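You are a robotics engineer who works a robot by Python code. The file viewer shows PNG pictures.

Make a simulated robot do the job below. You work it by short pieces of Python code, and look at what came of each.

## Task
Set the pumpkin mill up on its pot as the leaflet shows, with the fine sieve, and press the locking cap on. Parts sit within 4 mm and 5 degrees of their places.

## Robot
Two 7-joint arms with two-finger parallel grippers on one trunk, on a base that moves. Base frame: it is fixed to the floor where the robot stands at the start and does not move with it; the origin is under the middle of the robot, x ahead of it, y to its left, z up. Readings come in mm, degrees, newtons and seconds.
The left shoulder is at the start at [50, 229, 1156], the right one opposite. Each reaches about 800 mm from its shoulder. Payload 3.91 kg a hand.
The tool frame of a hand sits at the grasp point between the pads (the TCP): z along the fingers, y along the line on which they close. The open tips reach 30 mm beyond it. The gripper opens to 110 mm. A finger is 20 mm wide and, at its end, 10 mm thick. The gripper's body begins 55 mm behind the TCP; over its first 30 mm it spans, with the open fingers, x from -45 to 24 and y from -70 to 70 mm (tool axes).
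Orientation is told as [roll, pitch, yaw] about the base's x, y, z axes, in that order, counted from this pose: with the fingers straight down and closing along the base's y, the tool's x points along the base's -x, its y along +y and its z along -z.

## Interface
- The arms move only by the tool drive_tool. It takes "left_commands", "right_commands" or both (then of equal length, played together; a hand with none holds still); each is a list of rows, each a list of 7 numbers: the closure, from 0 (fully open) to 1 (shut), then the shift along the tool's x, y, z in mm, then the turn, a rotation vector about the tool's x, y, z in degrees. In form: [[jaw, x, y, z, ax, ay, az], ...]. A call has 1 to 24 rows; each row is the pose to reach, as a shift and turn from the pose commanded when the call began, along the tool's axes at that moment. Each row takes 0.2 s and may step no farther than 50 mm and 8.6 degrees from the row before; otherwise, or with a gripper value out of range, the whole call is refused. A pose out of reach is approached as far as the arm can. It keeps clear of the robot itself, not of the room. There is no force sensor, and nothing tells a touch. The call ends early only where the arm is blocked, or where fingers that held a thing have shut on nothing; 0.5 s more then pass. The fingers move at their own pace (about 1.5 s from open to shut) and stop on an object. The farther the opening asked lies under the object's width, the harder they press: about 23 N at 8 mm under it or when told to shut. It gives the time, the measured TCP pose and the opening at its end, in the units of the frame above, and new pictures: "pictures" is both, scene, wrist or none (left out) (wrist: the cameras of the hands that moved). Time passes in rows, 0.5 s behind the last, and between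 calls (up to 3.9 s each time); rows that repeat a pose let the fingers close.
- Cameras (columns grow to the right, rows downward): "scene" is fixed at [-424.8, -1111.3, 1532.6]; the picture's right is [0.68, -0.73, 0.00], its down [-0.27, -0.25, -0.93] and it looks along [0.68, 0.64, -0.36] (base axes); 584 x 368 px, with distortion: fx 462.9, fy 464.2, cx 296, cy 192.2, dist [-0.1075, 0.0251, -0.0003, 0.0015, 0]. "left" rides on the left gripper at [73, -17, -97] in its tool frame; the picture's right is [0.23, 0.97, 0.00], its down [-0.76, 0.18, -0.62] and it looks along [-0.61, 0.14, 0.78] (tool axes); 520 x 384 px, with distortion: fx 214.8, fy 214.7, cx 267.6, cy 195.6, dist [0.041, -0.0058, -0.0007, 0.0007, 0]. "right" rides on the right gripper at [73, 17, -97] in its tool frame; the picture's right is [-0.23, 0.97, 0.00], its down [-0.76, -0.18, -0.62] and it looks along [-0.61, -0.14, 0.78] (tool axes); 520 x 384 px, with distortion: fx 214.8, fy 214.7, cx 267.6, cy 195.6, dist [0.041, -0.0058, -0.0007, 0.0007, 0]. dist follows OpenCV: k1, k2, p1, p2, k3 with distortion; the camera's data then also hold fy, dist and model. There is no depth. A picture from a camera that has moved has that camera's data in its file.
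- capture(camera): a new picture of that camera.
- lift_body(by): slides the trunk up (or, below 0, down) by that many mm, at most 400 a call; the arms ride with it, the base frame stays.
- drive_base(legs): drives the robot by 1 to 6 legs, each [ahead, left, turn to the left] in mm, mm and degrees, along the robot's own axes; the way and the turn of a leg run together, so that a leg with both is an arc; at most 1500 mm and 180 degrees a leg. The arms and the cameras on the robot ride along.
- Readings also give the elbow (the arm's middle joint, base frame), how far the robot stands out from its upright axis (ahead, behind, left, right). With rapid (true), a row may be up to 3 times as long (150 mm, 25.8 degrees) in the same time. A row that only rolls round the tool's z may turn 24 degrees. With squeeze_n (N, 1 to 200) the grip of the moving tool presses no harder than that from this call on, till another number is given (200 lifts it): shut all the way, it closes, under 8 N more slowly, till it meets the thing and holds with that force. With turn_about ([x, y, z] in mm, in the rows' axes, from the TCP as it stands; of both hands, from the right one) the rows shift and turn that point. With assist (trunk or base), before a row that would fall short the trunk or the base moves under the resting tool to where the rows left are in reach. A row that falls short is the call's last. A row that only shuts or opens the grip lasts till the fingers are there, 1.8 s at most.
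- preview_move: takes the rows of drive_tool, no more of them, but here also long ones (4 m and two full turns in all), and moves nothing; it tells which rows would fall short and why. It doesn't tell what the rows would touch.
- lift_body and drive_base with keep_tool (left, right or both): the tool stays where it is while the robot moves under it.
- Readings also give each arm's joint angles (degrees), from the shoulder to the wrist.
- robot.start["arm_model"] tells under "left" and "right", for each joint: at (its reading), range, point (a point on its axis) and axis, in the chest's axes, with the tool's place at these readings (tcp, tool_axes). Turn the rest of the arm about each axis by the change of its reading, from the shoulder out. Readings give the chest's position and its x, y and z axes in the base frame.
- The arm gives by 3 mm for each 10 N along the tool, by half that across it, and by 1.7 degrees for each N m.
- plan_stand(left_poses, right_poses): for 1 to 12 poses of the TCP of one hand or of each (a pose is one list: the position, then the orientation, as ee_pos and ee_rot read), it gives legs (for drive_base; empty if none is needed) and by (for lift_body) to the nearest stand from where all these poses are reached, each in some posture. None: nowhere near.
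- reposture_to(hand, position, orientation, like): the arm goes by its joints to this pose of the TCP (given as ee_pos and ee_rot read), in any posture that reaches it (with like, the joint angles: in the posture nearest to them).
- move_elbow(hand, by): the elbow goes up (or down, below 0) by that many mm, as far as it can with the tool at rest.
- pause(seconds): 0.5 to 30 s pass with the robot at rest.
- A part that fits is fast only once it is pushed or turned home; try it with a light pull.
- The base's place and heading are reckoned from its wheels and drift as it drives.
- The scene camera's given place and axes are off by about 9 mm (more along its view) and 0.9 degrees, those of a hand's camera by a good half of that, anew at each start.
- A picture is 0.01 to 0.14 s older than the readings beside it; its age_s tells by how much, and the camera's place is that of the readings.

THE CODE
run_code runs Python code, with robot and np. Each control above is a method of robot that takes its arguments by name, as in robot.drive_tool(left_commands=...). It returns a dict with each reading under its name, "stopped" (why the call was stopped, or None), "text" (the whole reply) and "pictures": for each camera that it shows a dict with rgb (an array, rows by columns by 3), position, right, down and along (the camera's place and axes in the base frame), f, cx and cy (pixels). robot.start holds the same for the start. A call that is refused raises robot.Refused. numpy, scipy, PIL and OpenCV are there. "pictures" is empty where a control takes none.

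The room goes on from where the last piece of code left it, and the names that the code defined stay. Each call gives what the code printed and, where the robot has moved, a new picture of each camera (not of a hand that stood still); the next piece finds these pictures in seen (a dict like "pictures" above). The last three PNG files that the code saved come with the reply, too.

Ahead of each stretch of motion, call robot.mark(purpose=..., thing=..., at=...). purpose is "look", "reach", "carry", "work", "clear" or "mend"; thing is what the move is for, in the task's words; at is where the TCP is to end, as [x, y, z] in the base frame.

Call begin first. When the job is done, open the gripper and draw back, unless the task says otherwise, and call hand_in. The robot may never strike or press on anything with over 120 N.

Request:
begin()

```text
The code runs in /workdir/runs/start0.
time_s: 0.0
left_ee_pos: [348.3, 56.7, 1194.7]
left_ee_rot: [0.0, 0.1, 0.0]
left_width: 109.8
left_joint angles: [113.2, 23.7, -73.0, 102.6, 118.1, -109.3, 87.0]
left_elbow: [314.9, 335.2, 1277.3]
right_ee_pos: [301.1, -288.3, 1143.6]
right_ee_rot: [0.0, 0.0, 0.0]
right_width: 110.0
right_joint angles: [-4.8, 120.3, 31.0, 125.9, -51.4, 90.3, -134.2]
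right_elbow: [81.5, -490.0, 1320.9]
trunk travel left (down, up): [-376.0, 127.0]
robot x, y, heading: [3.5, -0.3, -0.2]
stands out: [395.0, 295.0, 398.0, 565.0]
chest position: [-0.3, 0.5, 1157.6]
chest axes: [[1.0, 0.0, 0.0], [0.0, 1.0, 0.0], [0.0, 0.0, 1.0]]
at 0 s; pictures: scene, right, left
```

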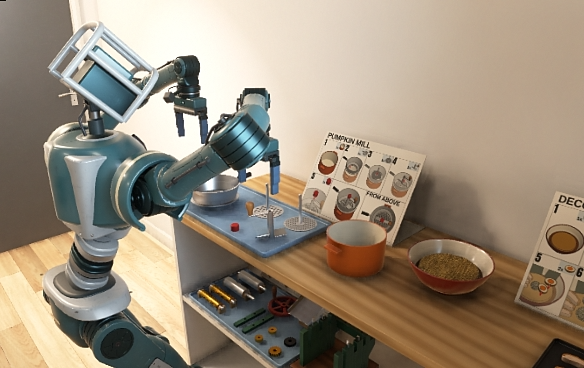

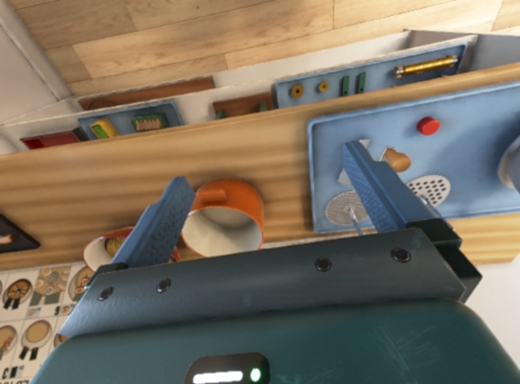

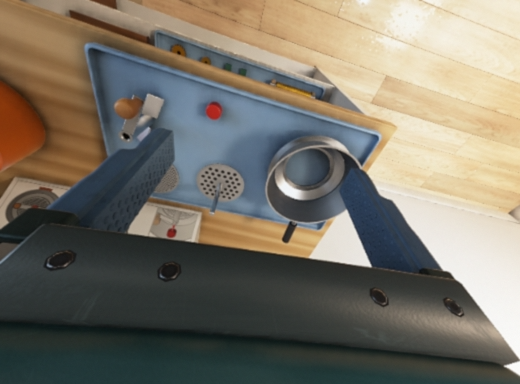

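```python
from PIL import Image
import cv2, json
print(robot.start.keys())
P=robot.start['pictures']
for k,v in P.items():
    print(k,{a:(b if a!='rgb' else b.shape) for a,b in v.items()})
print(robot.start['arm_model'])
def crop(img,box,s,name):
    im=Image.fromarray(img).crop(box); im=im.resize((int(im.width*s),int(im.height*s)),Image.LANCZOS); im.save(name)
crop(P['scene']['rgb'],(295,125,435,250),8,'a.png')
crop(P['scene']['rgb'],(175,160,405,290),6,'b.png')
crop(P['left']['rgb'],(0,20,400,270),3.5,'c.png')
```

```text
dict_keys(['stopped', 'text', 'time_s', 'left_ee_pos', 'left_ee_rot', 'left_width', 'left_joint angles', 'left_elbow', 'right_ee_pos', 'right_ee_rot', 'right_width', 'right_joint angles', 'right_elbow', 'trunk travel left (down, up)', 'robot x, y, heading', 'stands out', 'chest position', 'chest axes', 'pictures', 'arm_model'])
scene {'position': array([ -424.8, -1111.3,  1532.6]), 'right': array([ 0.6837, -0.7298,  0.    ]), 'down': array([-0.2653, -0.2485, -0.9316]), 'along': array([ 0.6798,  0.6369, -0.3635]), 'f': 462.9, 'cx': 296.0, 'cy': 192.2, 'fy': 464.2, 'dist': array([-0.1075,  0.0251, -0.0003,  0.0015,  0.    ]), 'model': 'radial', 'age_s': 0.069, 'rgb': (368, 584, 3)}
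right {'position': array([ 228.8, -268.8, 1242.4]), 'right': array([ 2.258e-01,  9.742e-01, -9.000e-04]), 'down': array([ 0.7612, -0.1758,  0.6242]), 'along': array([ 0.6079, -0.1416, -0.7813]), 'f': 214.8, 'cx': 267.6, 'cy': 195.6, 'fy': 214.7, 'dist': array([ 0.041 , -0.0058, -0.0007,  0.0007,  0.    ]), 'model': 'radial', 'age_s': 0.025, 'rgb': (384, 520, 3)}
left {'position': array([ 274.4,   41.4, 1292.6]), 'right': array([-2.272e-01,  9.738e-01, -1.000e-04]), 'down': array([0.7607, 0.1775, 0.6244]), 'along': array([ 0.6081,  0.1417, -0.7812]), 'f': 214.8, 'cx': 267.6, 'cy': 195.6, 'fy': 214.7, 'dist': array([ 0.041 , -0.0058, -0.0007,  0.0007,  0.    ]), 'model': 'radial', 'age_s': 0.026, 'rgb': (384, 520, 3)}
{'left': {'at': [113.19, 23.74, -73.0, 102.64, 118.06, -109.34, 87.04], 'range': [[-66.0, 170.0], [-23.0, 147.0], [-147.0, 147.0], [2.0, 144.0], [-164.0, 164.0], [-115.0, 115.0], [-172.0, 172.0]], 'point': [[50.0, 164.6, 0.0], [50.0, 229.0, 0.0], [128.3, 266.4, 33.5], [315.6, 336.3, 120.1], [337.8, 249.8, 160.8], [347.7, 57.6, 228.4], [347.7, 57.6, 173.4]], 'axis': [[0.0, -1.0, 0.0], [-0.3937, 0.0, 0.9192], [-0.8415, -0.4026, -0.3604], [0.4847, -0.2676, -0.8327], [-0.0488, 0.9423, -0.3312], [-0.9987, -0.0517, 0.0001], [0.0001, 0.0, 1.0]], 'slides': [False, False, False, False, False, False, False], 'tcp': [347.7, 57.6, 38.4], 'tool_axes': [[-1.0, -0.0001, 0.0001], [-0.0001, 1.0, 0.0], [-0.0001, 0.0, -1.0]]}, 'right': {'at': [-4.83, 120.31, 30.98, 125.89, -51.36, 90.29, -134.21], 'range': [[-66.0, 170.0], [-23.0, 147.0], [-147.0, 147.0], [2.0, 144.0], [-164.0, 164.0], [-115.0, 115.0], [-172.0, 172.0]], 'point': [[50.0, -164.6, 0.0], [50.0, -229.0, 0.0], [54.0, -309.3, 46.8], [81.0, -491.4, 163.3], [159.1, -433.6, 176.3], [301.4, -287.4, 177.4], [301.4, -287.4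, 122.4]], 'axis': [[0.0, -1.0, 0.0], [-0.9964, 0.0, 0.0842], [0.0425, -0.8633, 0.5028], [-0.4506, 0.4326, 0.7809], [0.6975, 0.7166, 0.0054], [-0.7166, 0.6975, -0.0003], [0.0005, 0.0001, -1.0]], 'slides': [False, False, False, False, False, False, False], 'tcp': [301.5, -287.4, -12.6], 'tool_axes': [[-1.0, 0.0002, -0.0005], [0.0002, 1.0, 0.0001], [0.0005, 0.0001, -1.0]]}}
at 0 s; pictures: a.png, b.png, c.png
```

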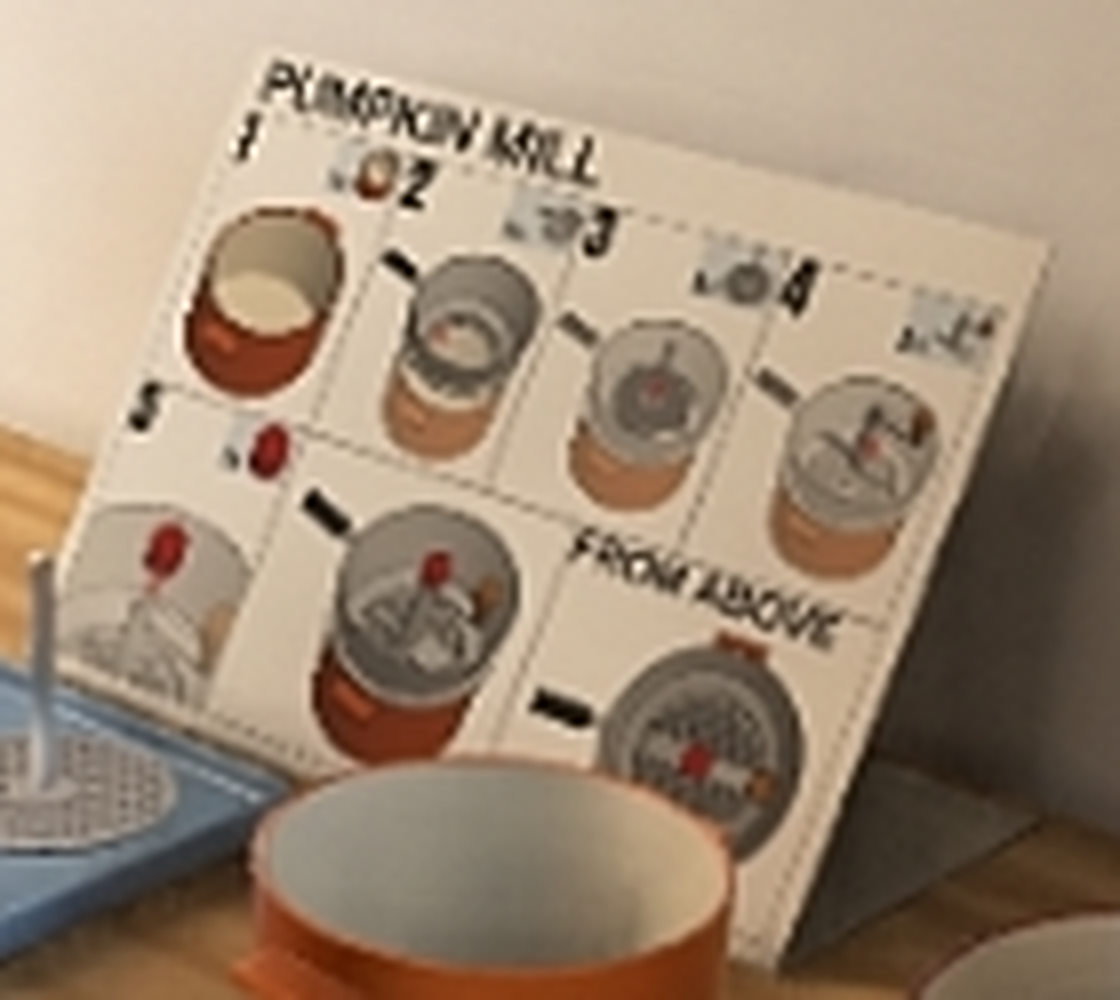

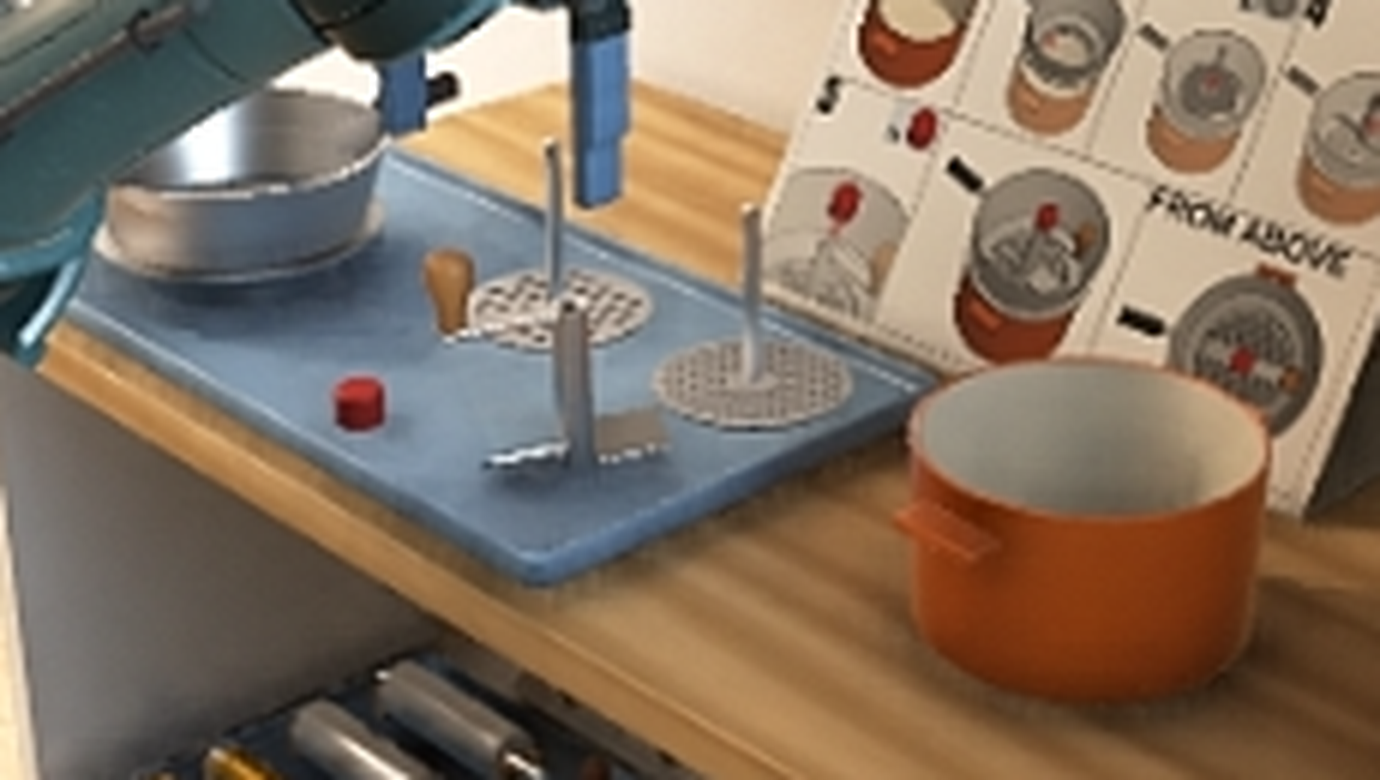

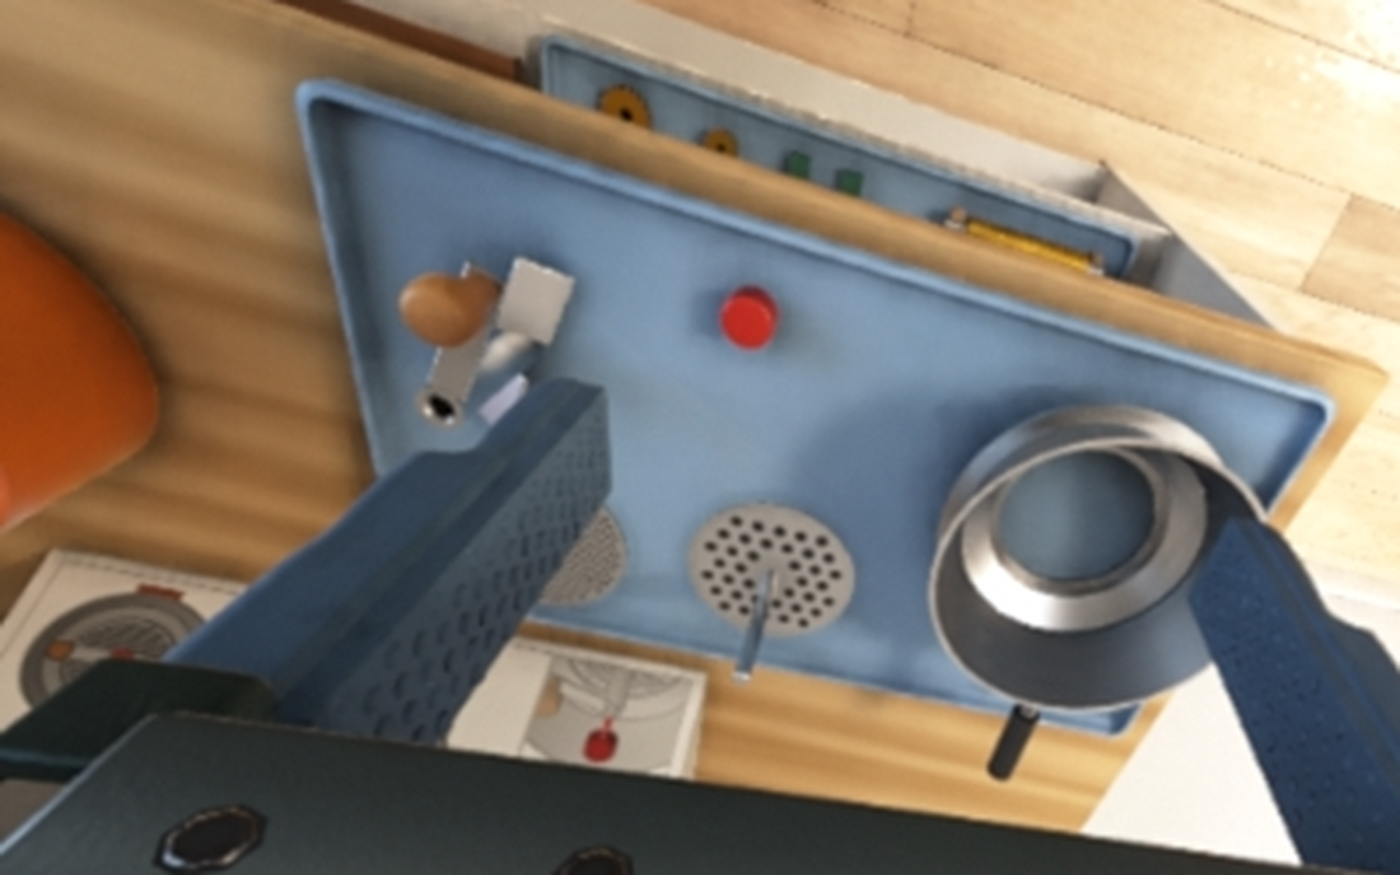

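```python
from scipy.spatial.transform import Rotation as Rot
from scipy.optimize import least_squares
def K(c): return np.array([[c['f'],0,c['cx']],[0,c.get('fy',c['f']),c['cy']],[0,0,1.]])
def RC(c): return np.array([c['right'],c['down'],c['along']]).T
def ray(c,uv):
    p=cv2.undistortPointsIter(np.array([[uv]],float),K(c),np.array(c['dist']),None,None,(cv2.TERM_CRITERIA_COUNT|cv2.TERM_CRITERIA_EPS,50,1e-9))[0,0]
    d=RC(c)@np.array([p[0],p[1],1]); return np.array(c['position'],float),d/np.linalg.norm(d)
def proj(c,X):
    X=np.atleast_2d(X).astype(float); Y=(X-c['position'])@RC(c)
    x=Y[:,0]/Y[:,2]; y=Y[:,1]/Y[:,2]; k1,k2,p1,p2,k3=c['dist']; r2=x*x+y*y
    s=1+k1*r2+k2*r2*r2+k3*r2**3
    xd=x*s+2*p1*x*y+p2*(r2+2*x*x); yd=y*s+p1*(r2+2*y*y)+2*p2*x*y
    return np.c_[c['f']*xd+c['cx'],c['fy']*yd+c['cy']]
def onz(c,uv,z):
    o,d=ray(c,uv); return o+d*(z-o[2])/d[2]
def tri(*obs):
    A=np.zeros((3,3));b=np.zeros(3);rs=[]
    for c,uv in obs:
        o,d=ray(c,uv);M=np.eye(3)-np.outer(d,d);A+=M;b+=M@o;rs.append((o,M))
    X=np.linalg.solve(A,b); return X.round(1),[round(float(np.linalg.norm(M@(X-o))),1) for o,M in rs]
def avg(cam,n=6):
    cs=[robot.capture(camera=cam)['pictures'][cam] for i in range(n)]
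    c=dict(cs[-1]); c['rgb']=np.mean([x['rgb'].astype(float) for x in cs],0).round().astype(np.uint8); return c
from PIL import ImageDraw
def view(c,box,s,name,pts=None,curves=None,grid=10):
    im=Image.fromarray(c['rgb']).crop(box); im=im.resize((int(im.width*s),int(im.height*s)),Image.BICUBIC)
    d=ImageDraw.Draw(im)
    T=lambda p:((p[0]+.5-box[0])*s,(p[1]+.5-box[1])*s)
    if grid:
        for u in range(-(-box[0]//grid)*grid,box[2],grid):
            x=T((u,0))[0]; d.line([(x,0),(x,8)],fill=(255,255,0)); d.text((x+2,8),str(u),fill=(255,0,255))
        for v in range(-(-box[1]//grid)*grid,box[3],grid):
            y=T((0,v))[1]; d.line([(0,y),(8,y)],fill=(255,255,0)); d.text((10,y-5),str(v),fill=(255,0,255))
    for cu in (curves or []):
        for p in proj(c,cu):
            x,y=T(p); d.ellipse([x-1,y-1,x+1,y+1],fill=(0,255,0))
    for p in (pts if pts is not None else []):
        x,y=T(p); d.ellipse([x-2,y-2,x+2,y+2],fill=(255,0,255))
    im.save(name)
S0=avg('scene',8);L0=avg('left');R0=avg('right')
view(S0,(180,165,330,265),9,'a.png')
view(L0,(70,30,400,250),4.5,'b.png',grid=20)
view(R0,(160,80,520,270),4,'c.png',grid=20)
```

```text
at 0 s; pictures: a.png, b.png, c.png
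```

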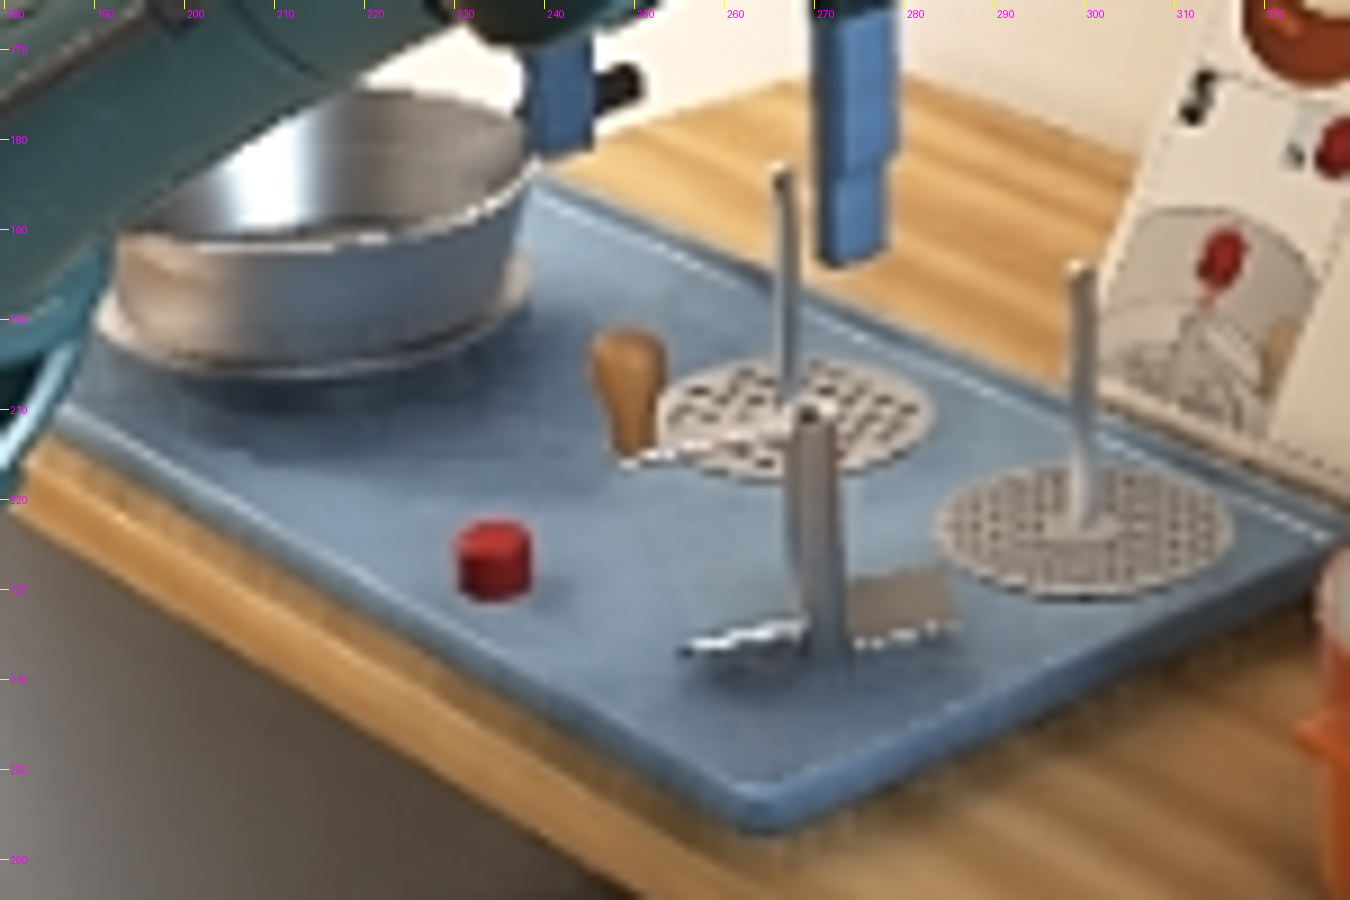

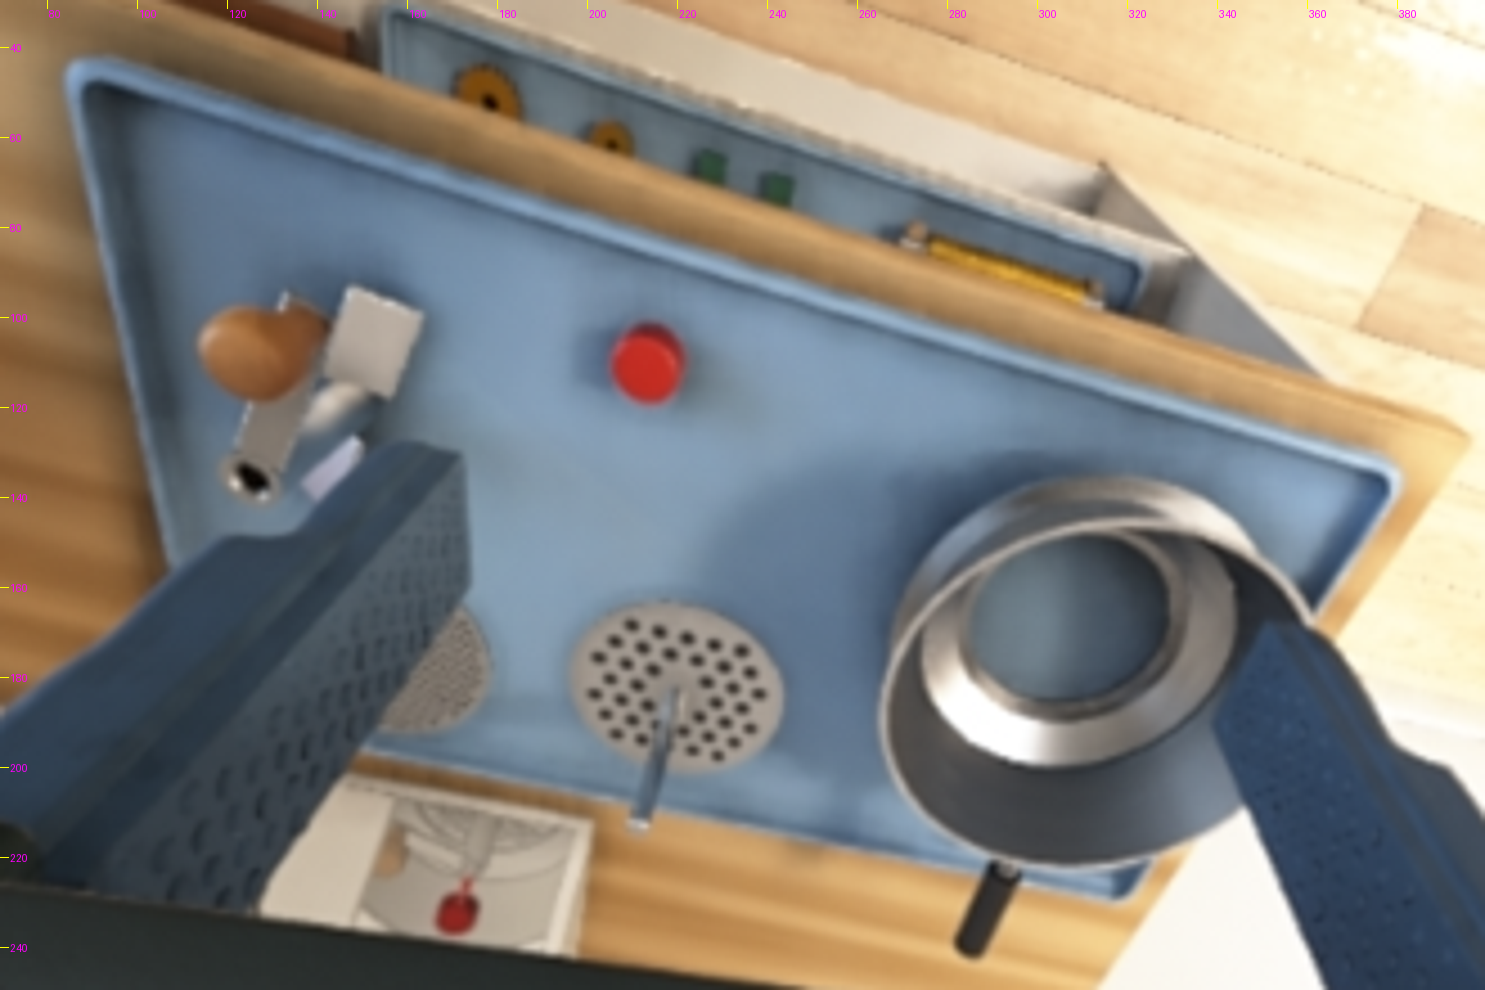

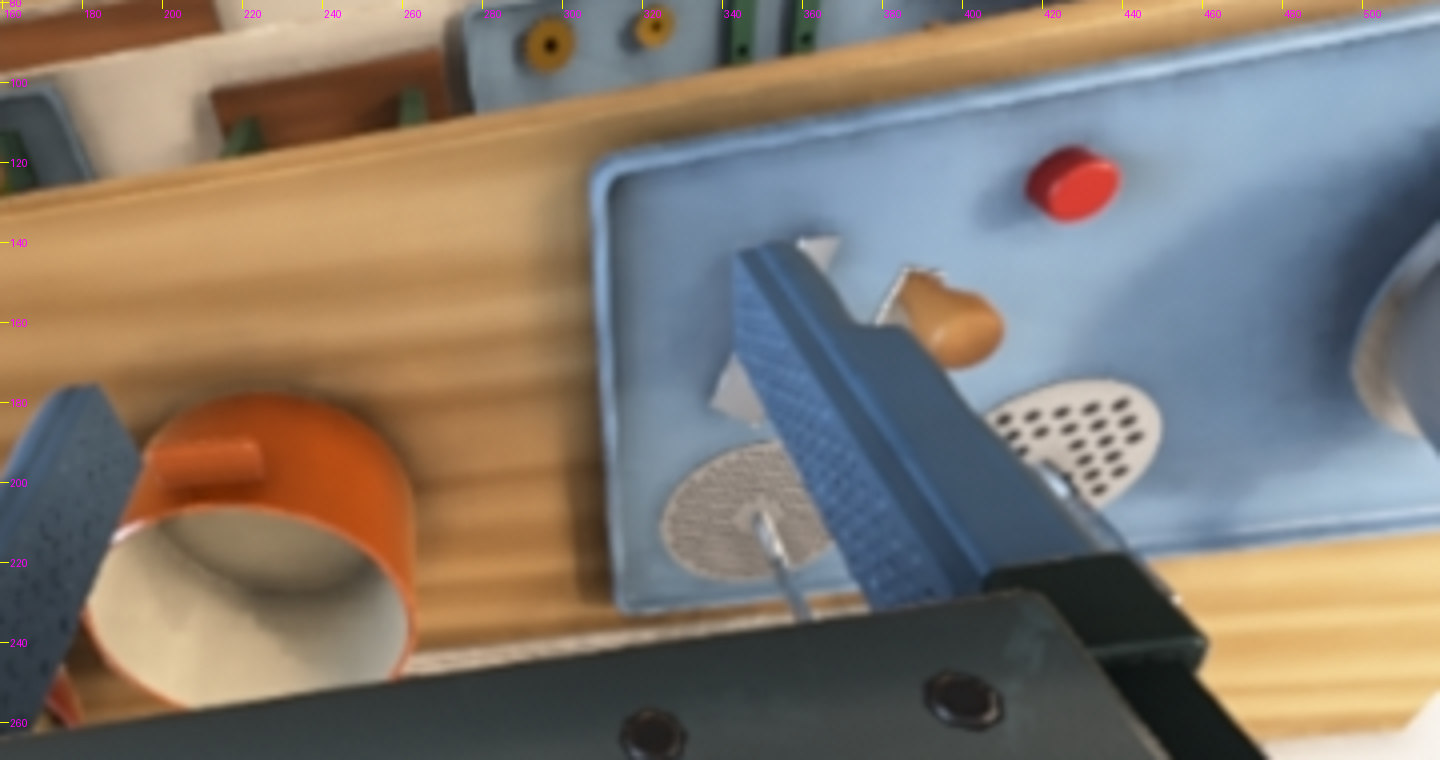

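```python
def Z(box,s): return lambda x,y:(box[0]+x/s-.5,box[1]+y/s-.5)
s_=Z((180,165),9); l_=Z((70,30),4.5); r_=Z((160,80),4)
obs={
'captop':[(S0,s_(494,539)),(L0,l_(647,370)),(R0,r_(1078,191))],
'coarse base':[(S0,s_(790,417)),(L0,l_(677,688)),(R0,r_(1046,461))],
'coarse top':[(S0,s_(782,168)),(L0,l_(639,824)),(R0,r_(1176,600))],
'fine base':[(S0,s_(1084,527)),(R0,r_(759,514))],
'tube top':[(S0,s_(813,411)),(L0,l_(251,479))],
'knob':[(S0,s_(628,362)),(L0,l_(252,354)),(R0,r_(962,329))],
'traycorner':[(S0,s_(762,805)),(L0,l_(80,70)),(R0,r_(601,166))],
'traycorner2':[(S0,s_(1345,535)),(R0,r_(622,608))],
'handle end':[(S0,s_(630,84)),(L0,l_(970,945))],
}
for k,v in obs.items():
    print(k,tri(*v), tri(*v[1:]) if len(v)>2 else '')
view(S0,(310,205,410,290),12,'a.png')
view(L0,(255,125,375,250),9,'b.png')
view(S0,(295,125,435,250),8,'c.png')
```

```text
captop (array([428.1, -32.3, 883.3]), [6.9, 7.0, 5.0]) (array([430.3, -30.1, 870.6]), [2.9, 2.9])
coarse base (array([597.9,  -6.5, 868.1]), [8.9, 6.4, 4.1]) (array([600.6,  -4. , 858.2]), [1.6, 1.6])
coarse top (array([600.3,  -4.6, 970.3]), [9.0, 4.6, 5.4]) (array([602.7,  -2.8, 962.2]), [0.1, 0.1])
fine base (array([ 600.5, -162.9,  873.7]), [5.6, 5.6]) 
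tube top (array([ 473.8, -152.8,  957.4]), [5.6, 5.6]) 
knob (array([ 412.8, -128.6,  986.9]), [5.5, 4.6, 1.8]) (array([ 412.3, -128. ,  982.5]), [1.6, 1.6])
traycorner (array([ 374.7, -228.7,  873.6]), [5.5, 3.8, 1.8]) (array([ 373.2, -228.1,  870.3]), [0.9, 0.9])
traycorner2 (array([ 653.7, -246.4,  880. ]), [3.5, 3.5]) 
handle end (array([681.5, 178.1, 944.1]), [6.9, 6.9])
at 0 s; pictures: a.png, b.png, c.png
```

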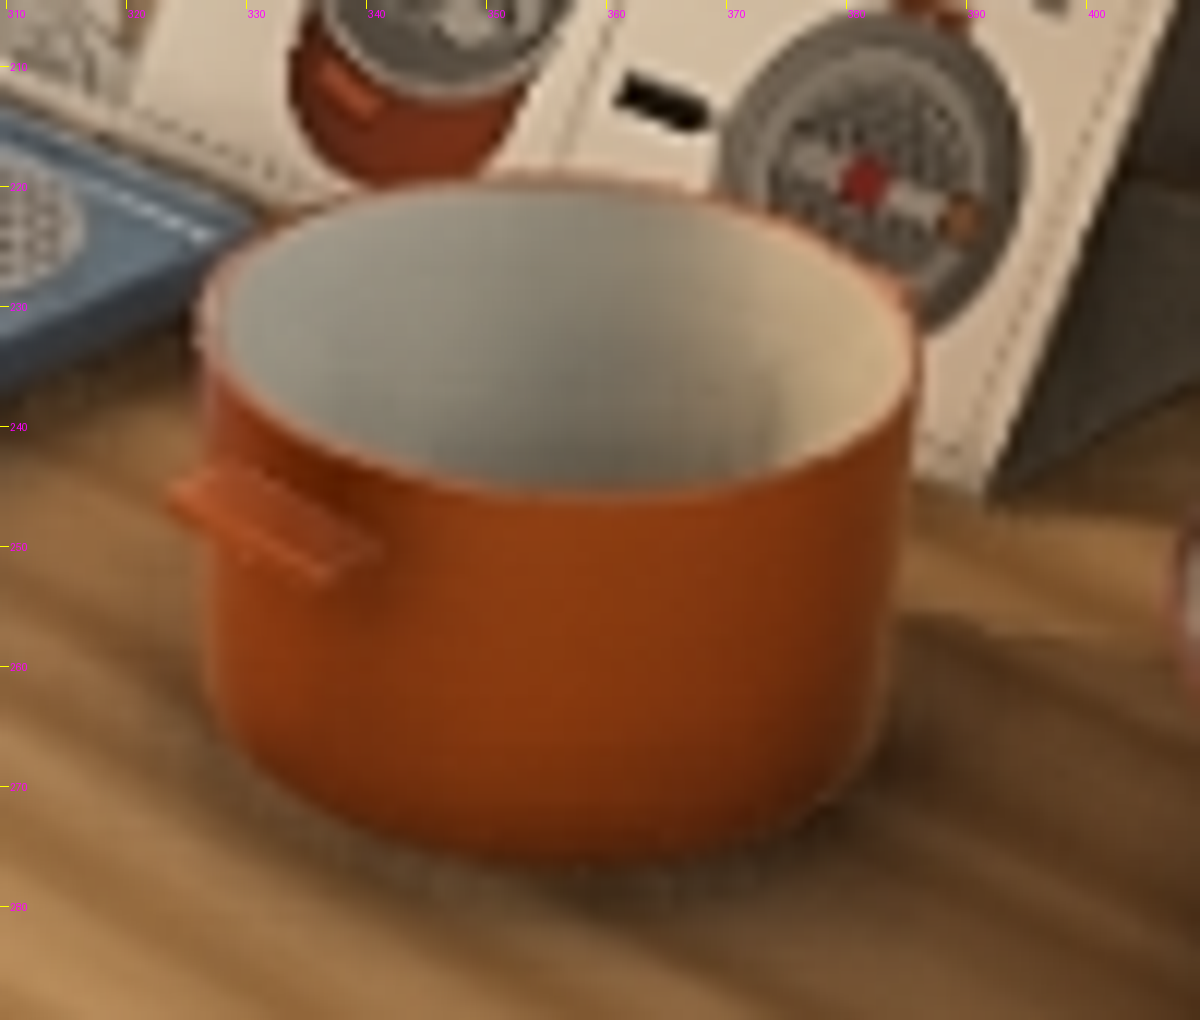

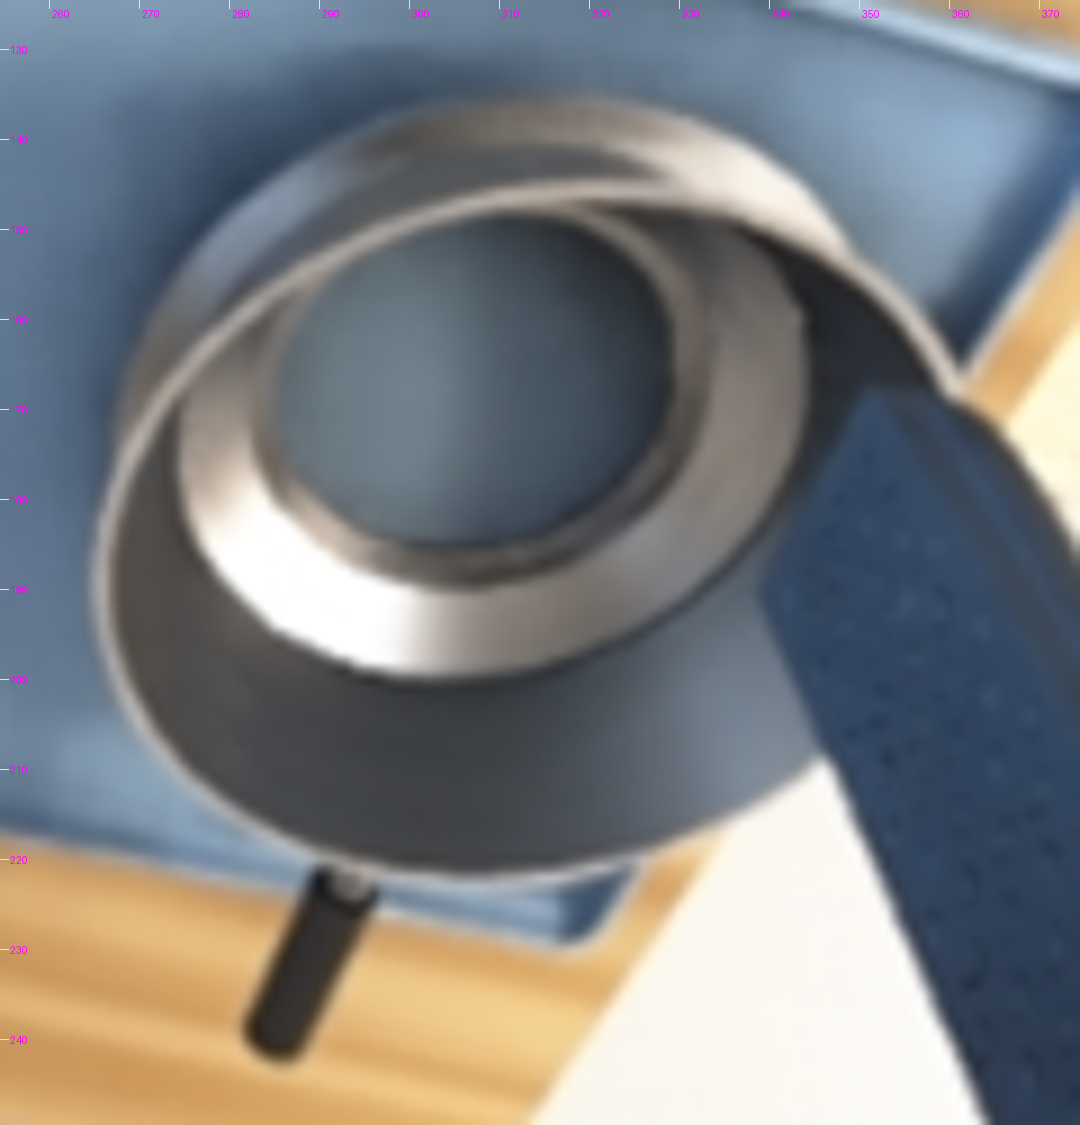

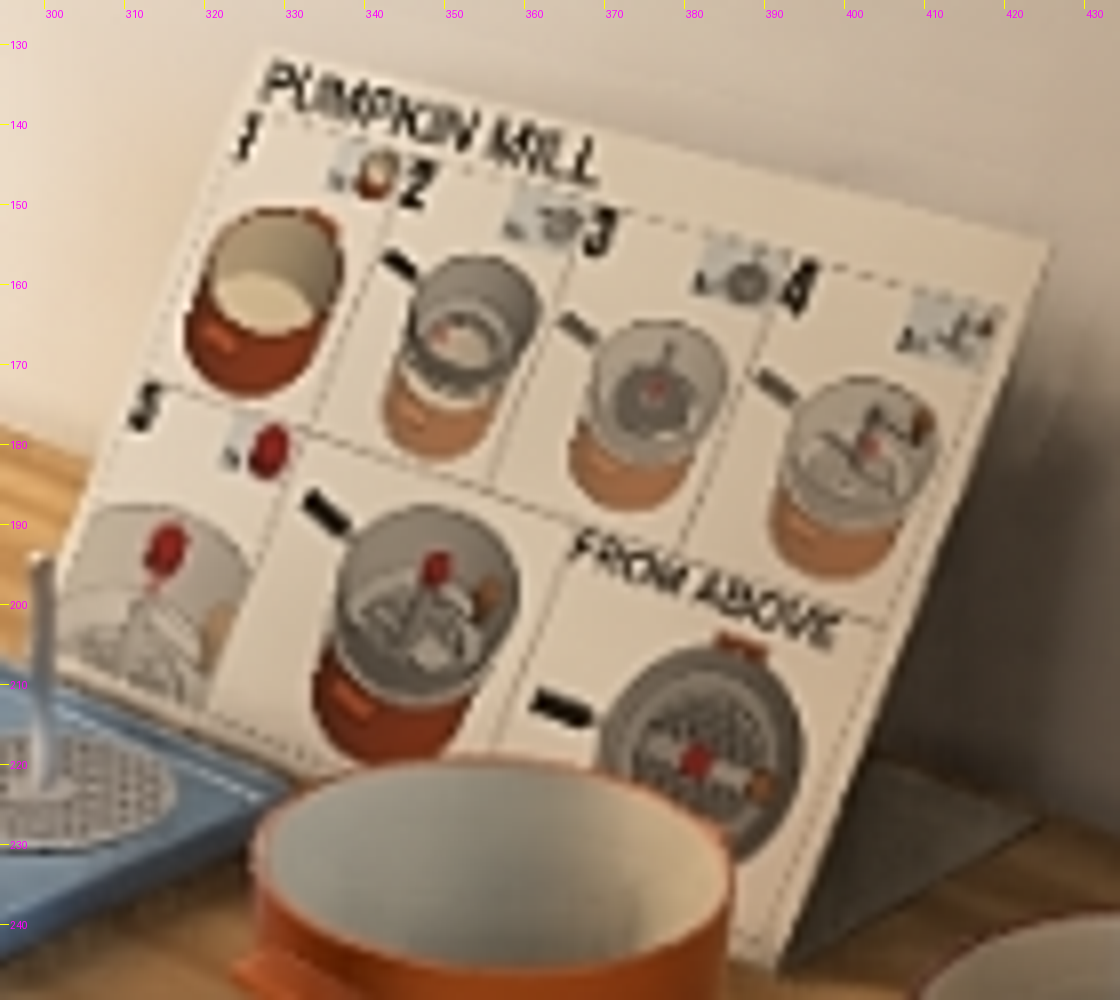

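```python
R00=np.diag([-1.,1,-1])
def Rtool(rpy): return Rot.from_euler('xyz',rpy,degrees=True).as_matrix()@R00
def rpy_of(R): return Rot.from_matrix(R@R00).as_euler('xyz',degrees=True)
st=robot.capture(camera='right')
print(st['text'])
print(st['pictures']['right']['position'],R0['position'],L0['position'])
def fingers(p,R,w):
    out=[]
    for sy in(-1,1):
        for x in(-10,10):
            for y in(w/2,w/2+10):
                for z in (30,20,10,0):
                    out.append(p+R@np.array([x,sy*y,z]))
    return np.array(out)
pr=np.array(robot.start['right_ee_pos']);pl=np.array(robot.start['left_ee_pos'])
FR=fingers(pr,R00,110);FL=fingers(pl,R00,110)
view(R0,(100,120,440,280),4.5,'a.png',curves=[FR],grid=20)
view(L0,(90,110,430,270),4.5,'b.png',curves=[FL],grid=20)
view(S0,(160,90,300,205),9,'c.png',curves=[FL,FR])
```

```text
taken
[ 228.8 -268.8 1242.4] [ 228.8 -268.8 1242.4] [ 274.4   41.4 1292.6]
at 0 s; pictures: a.png, b.png, c.png
```

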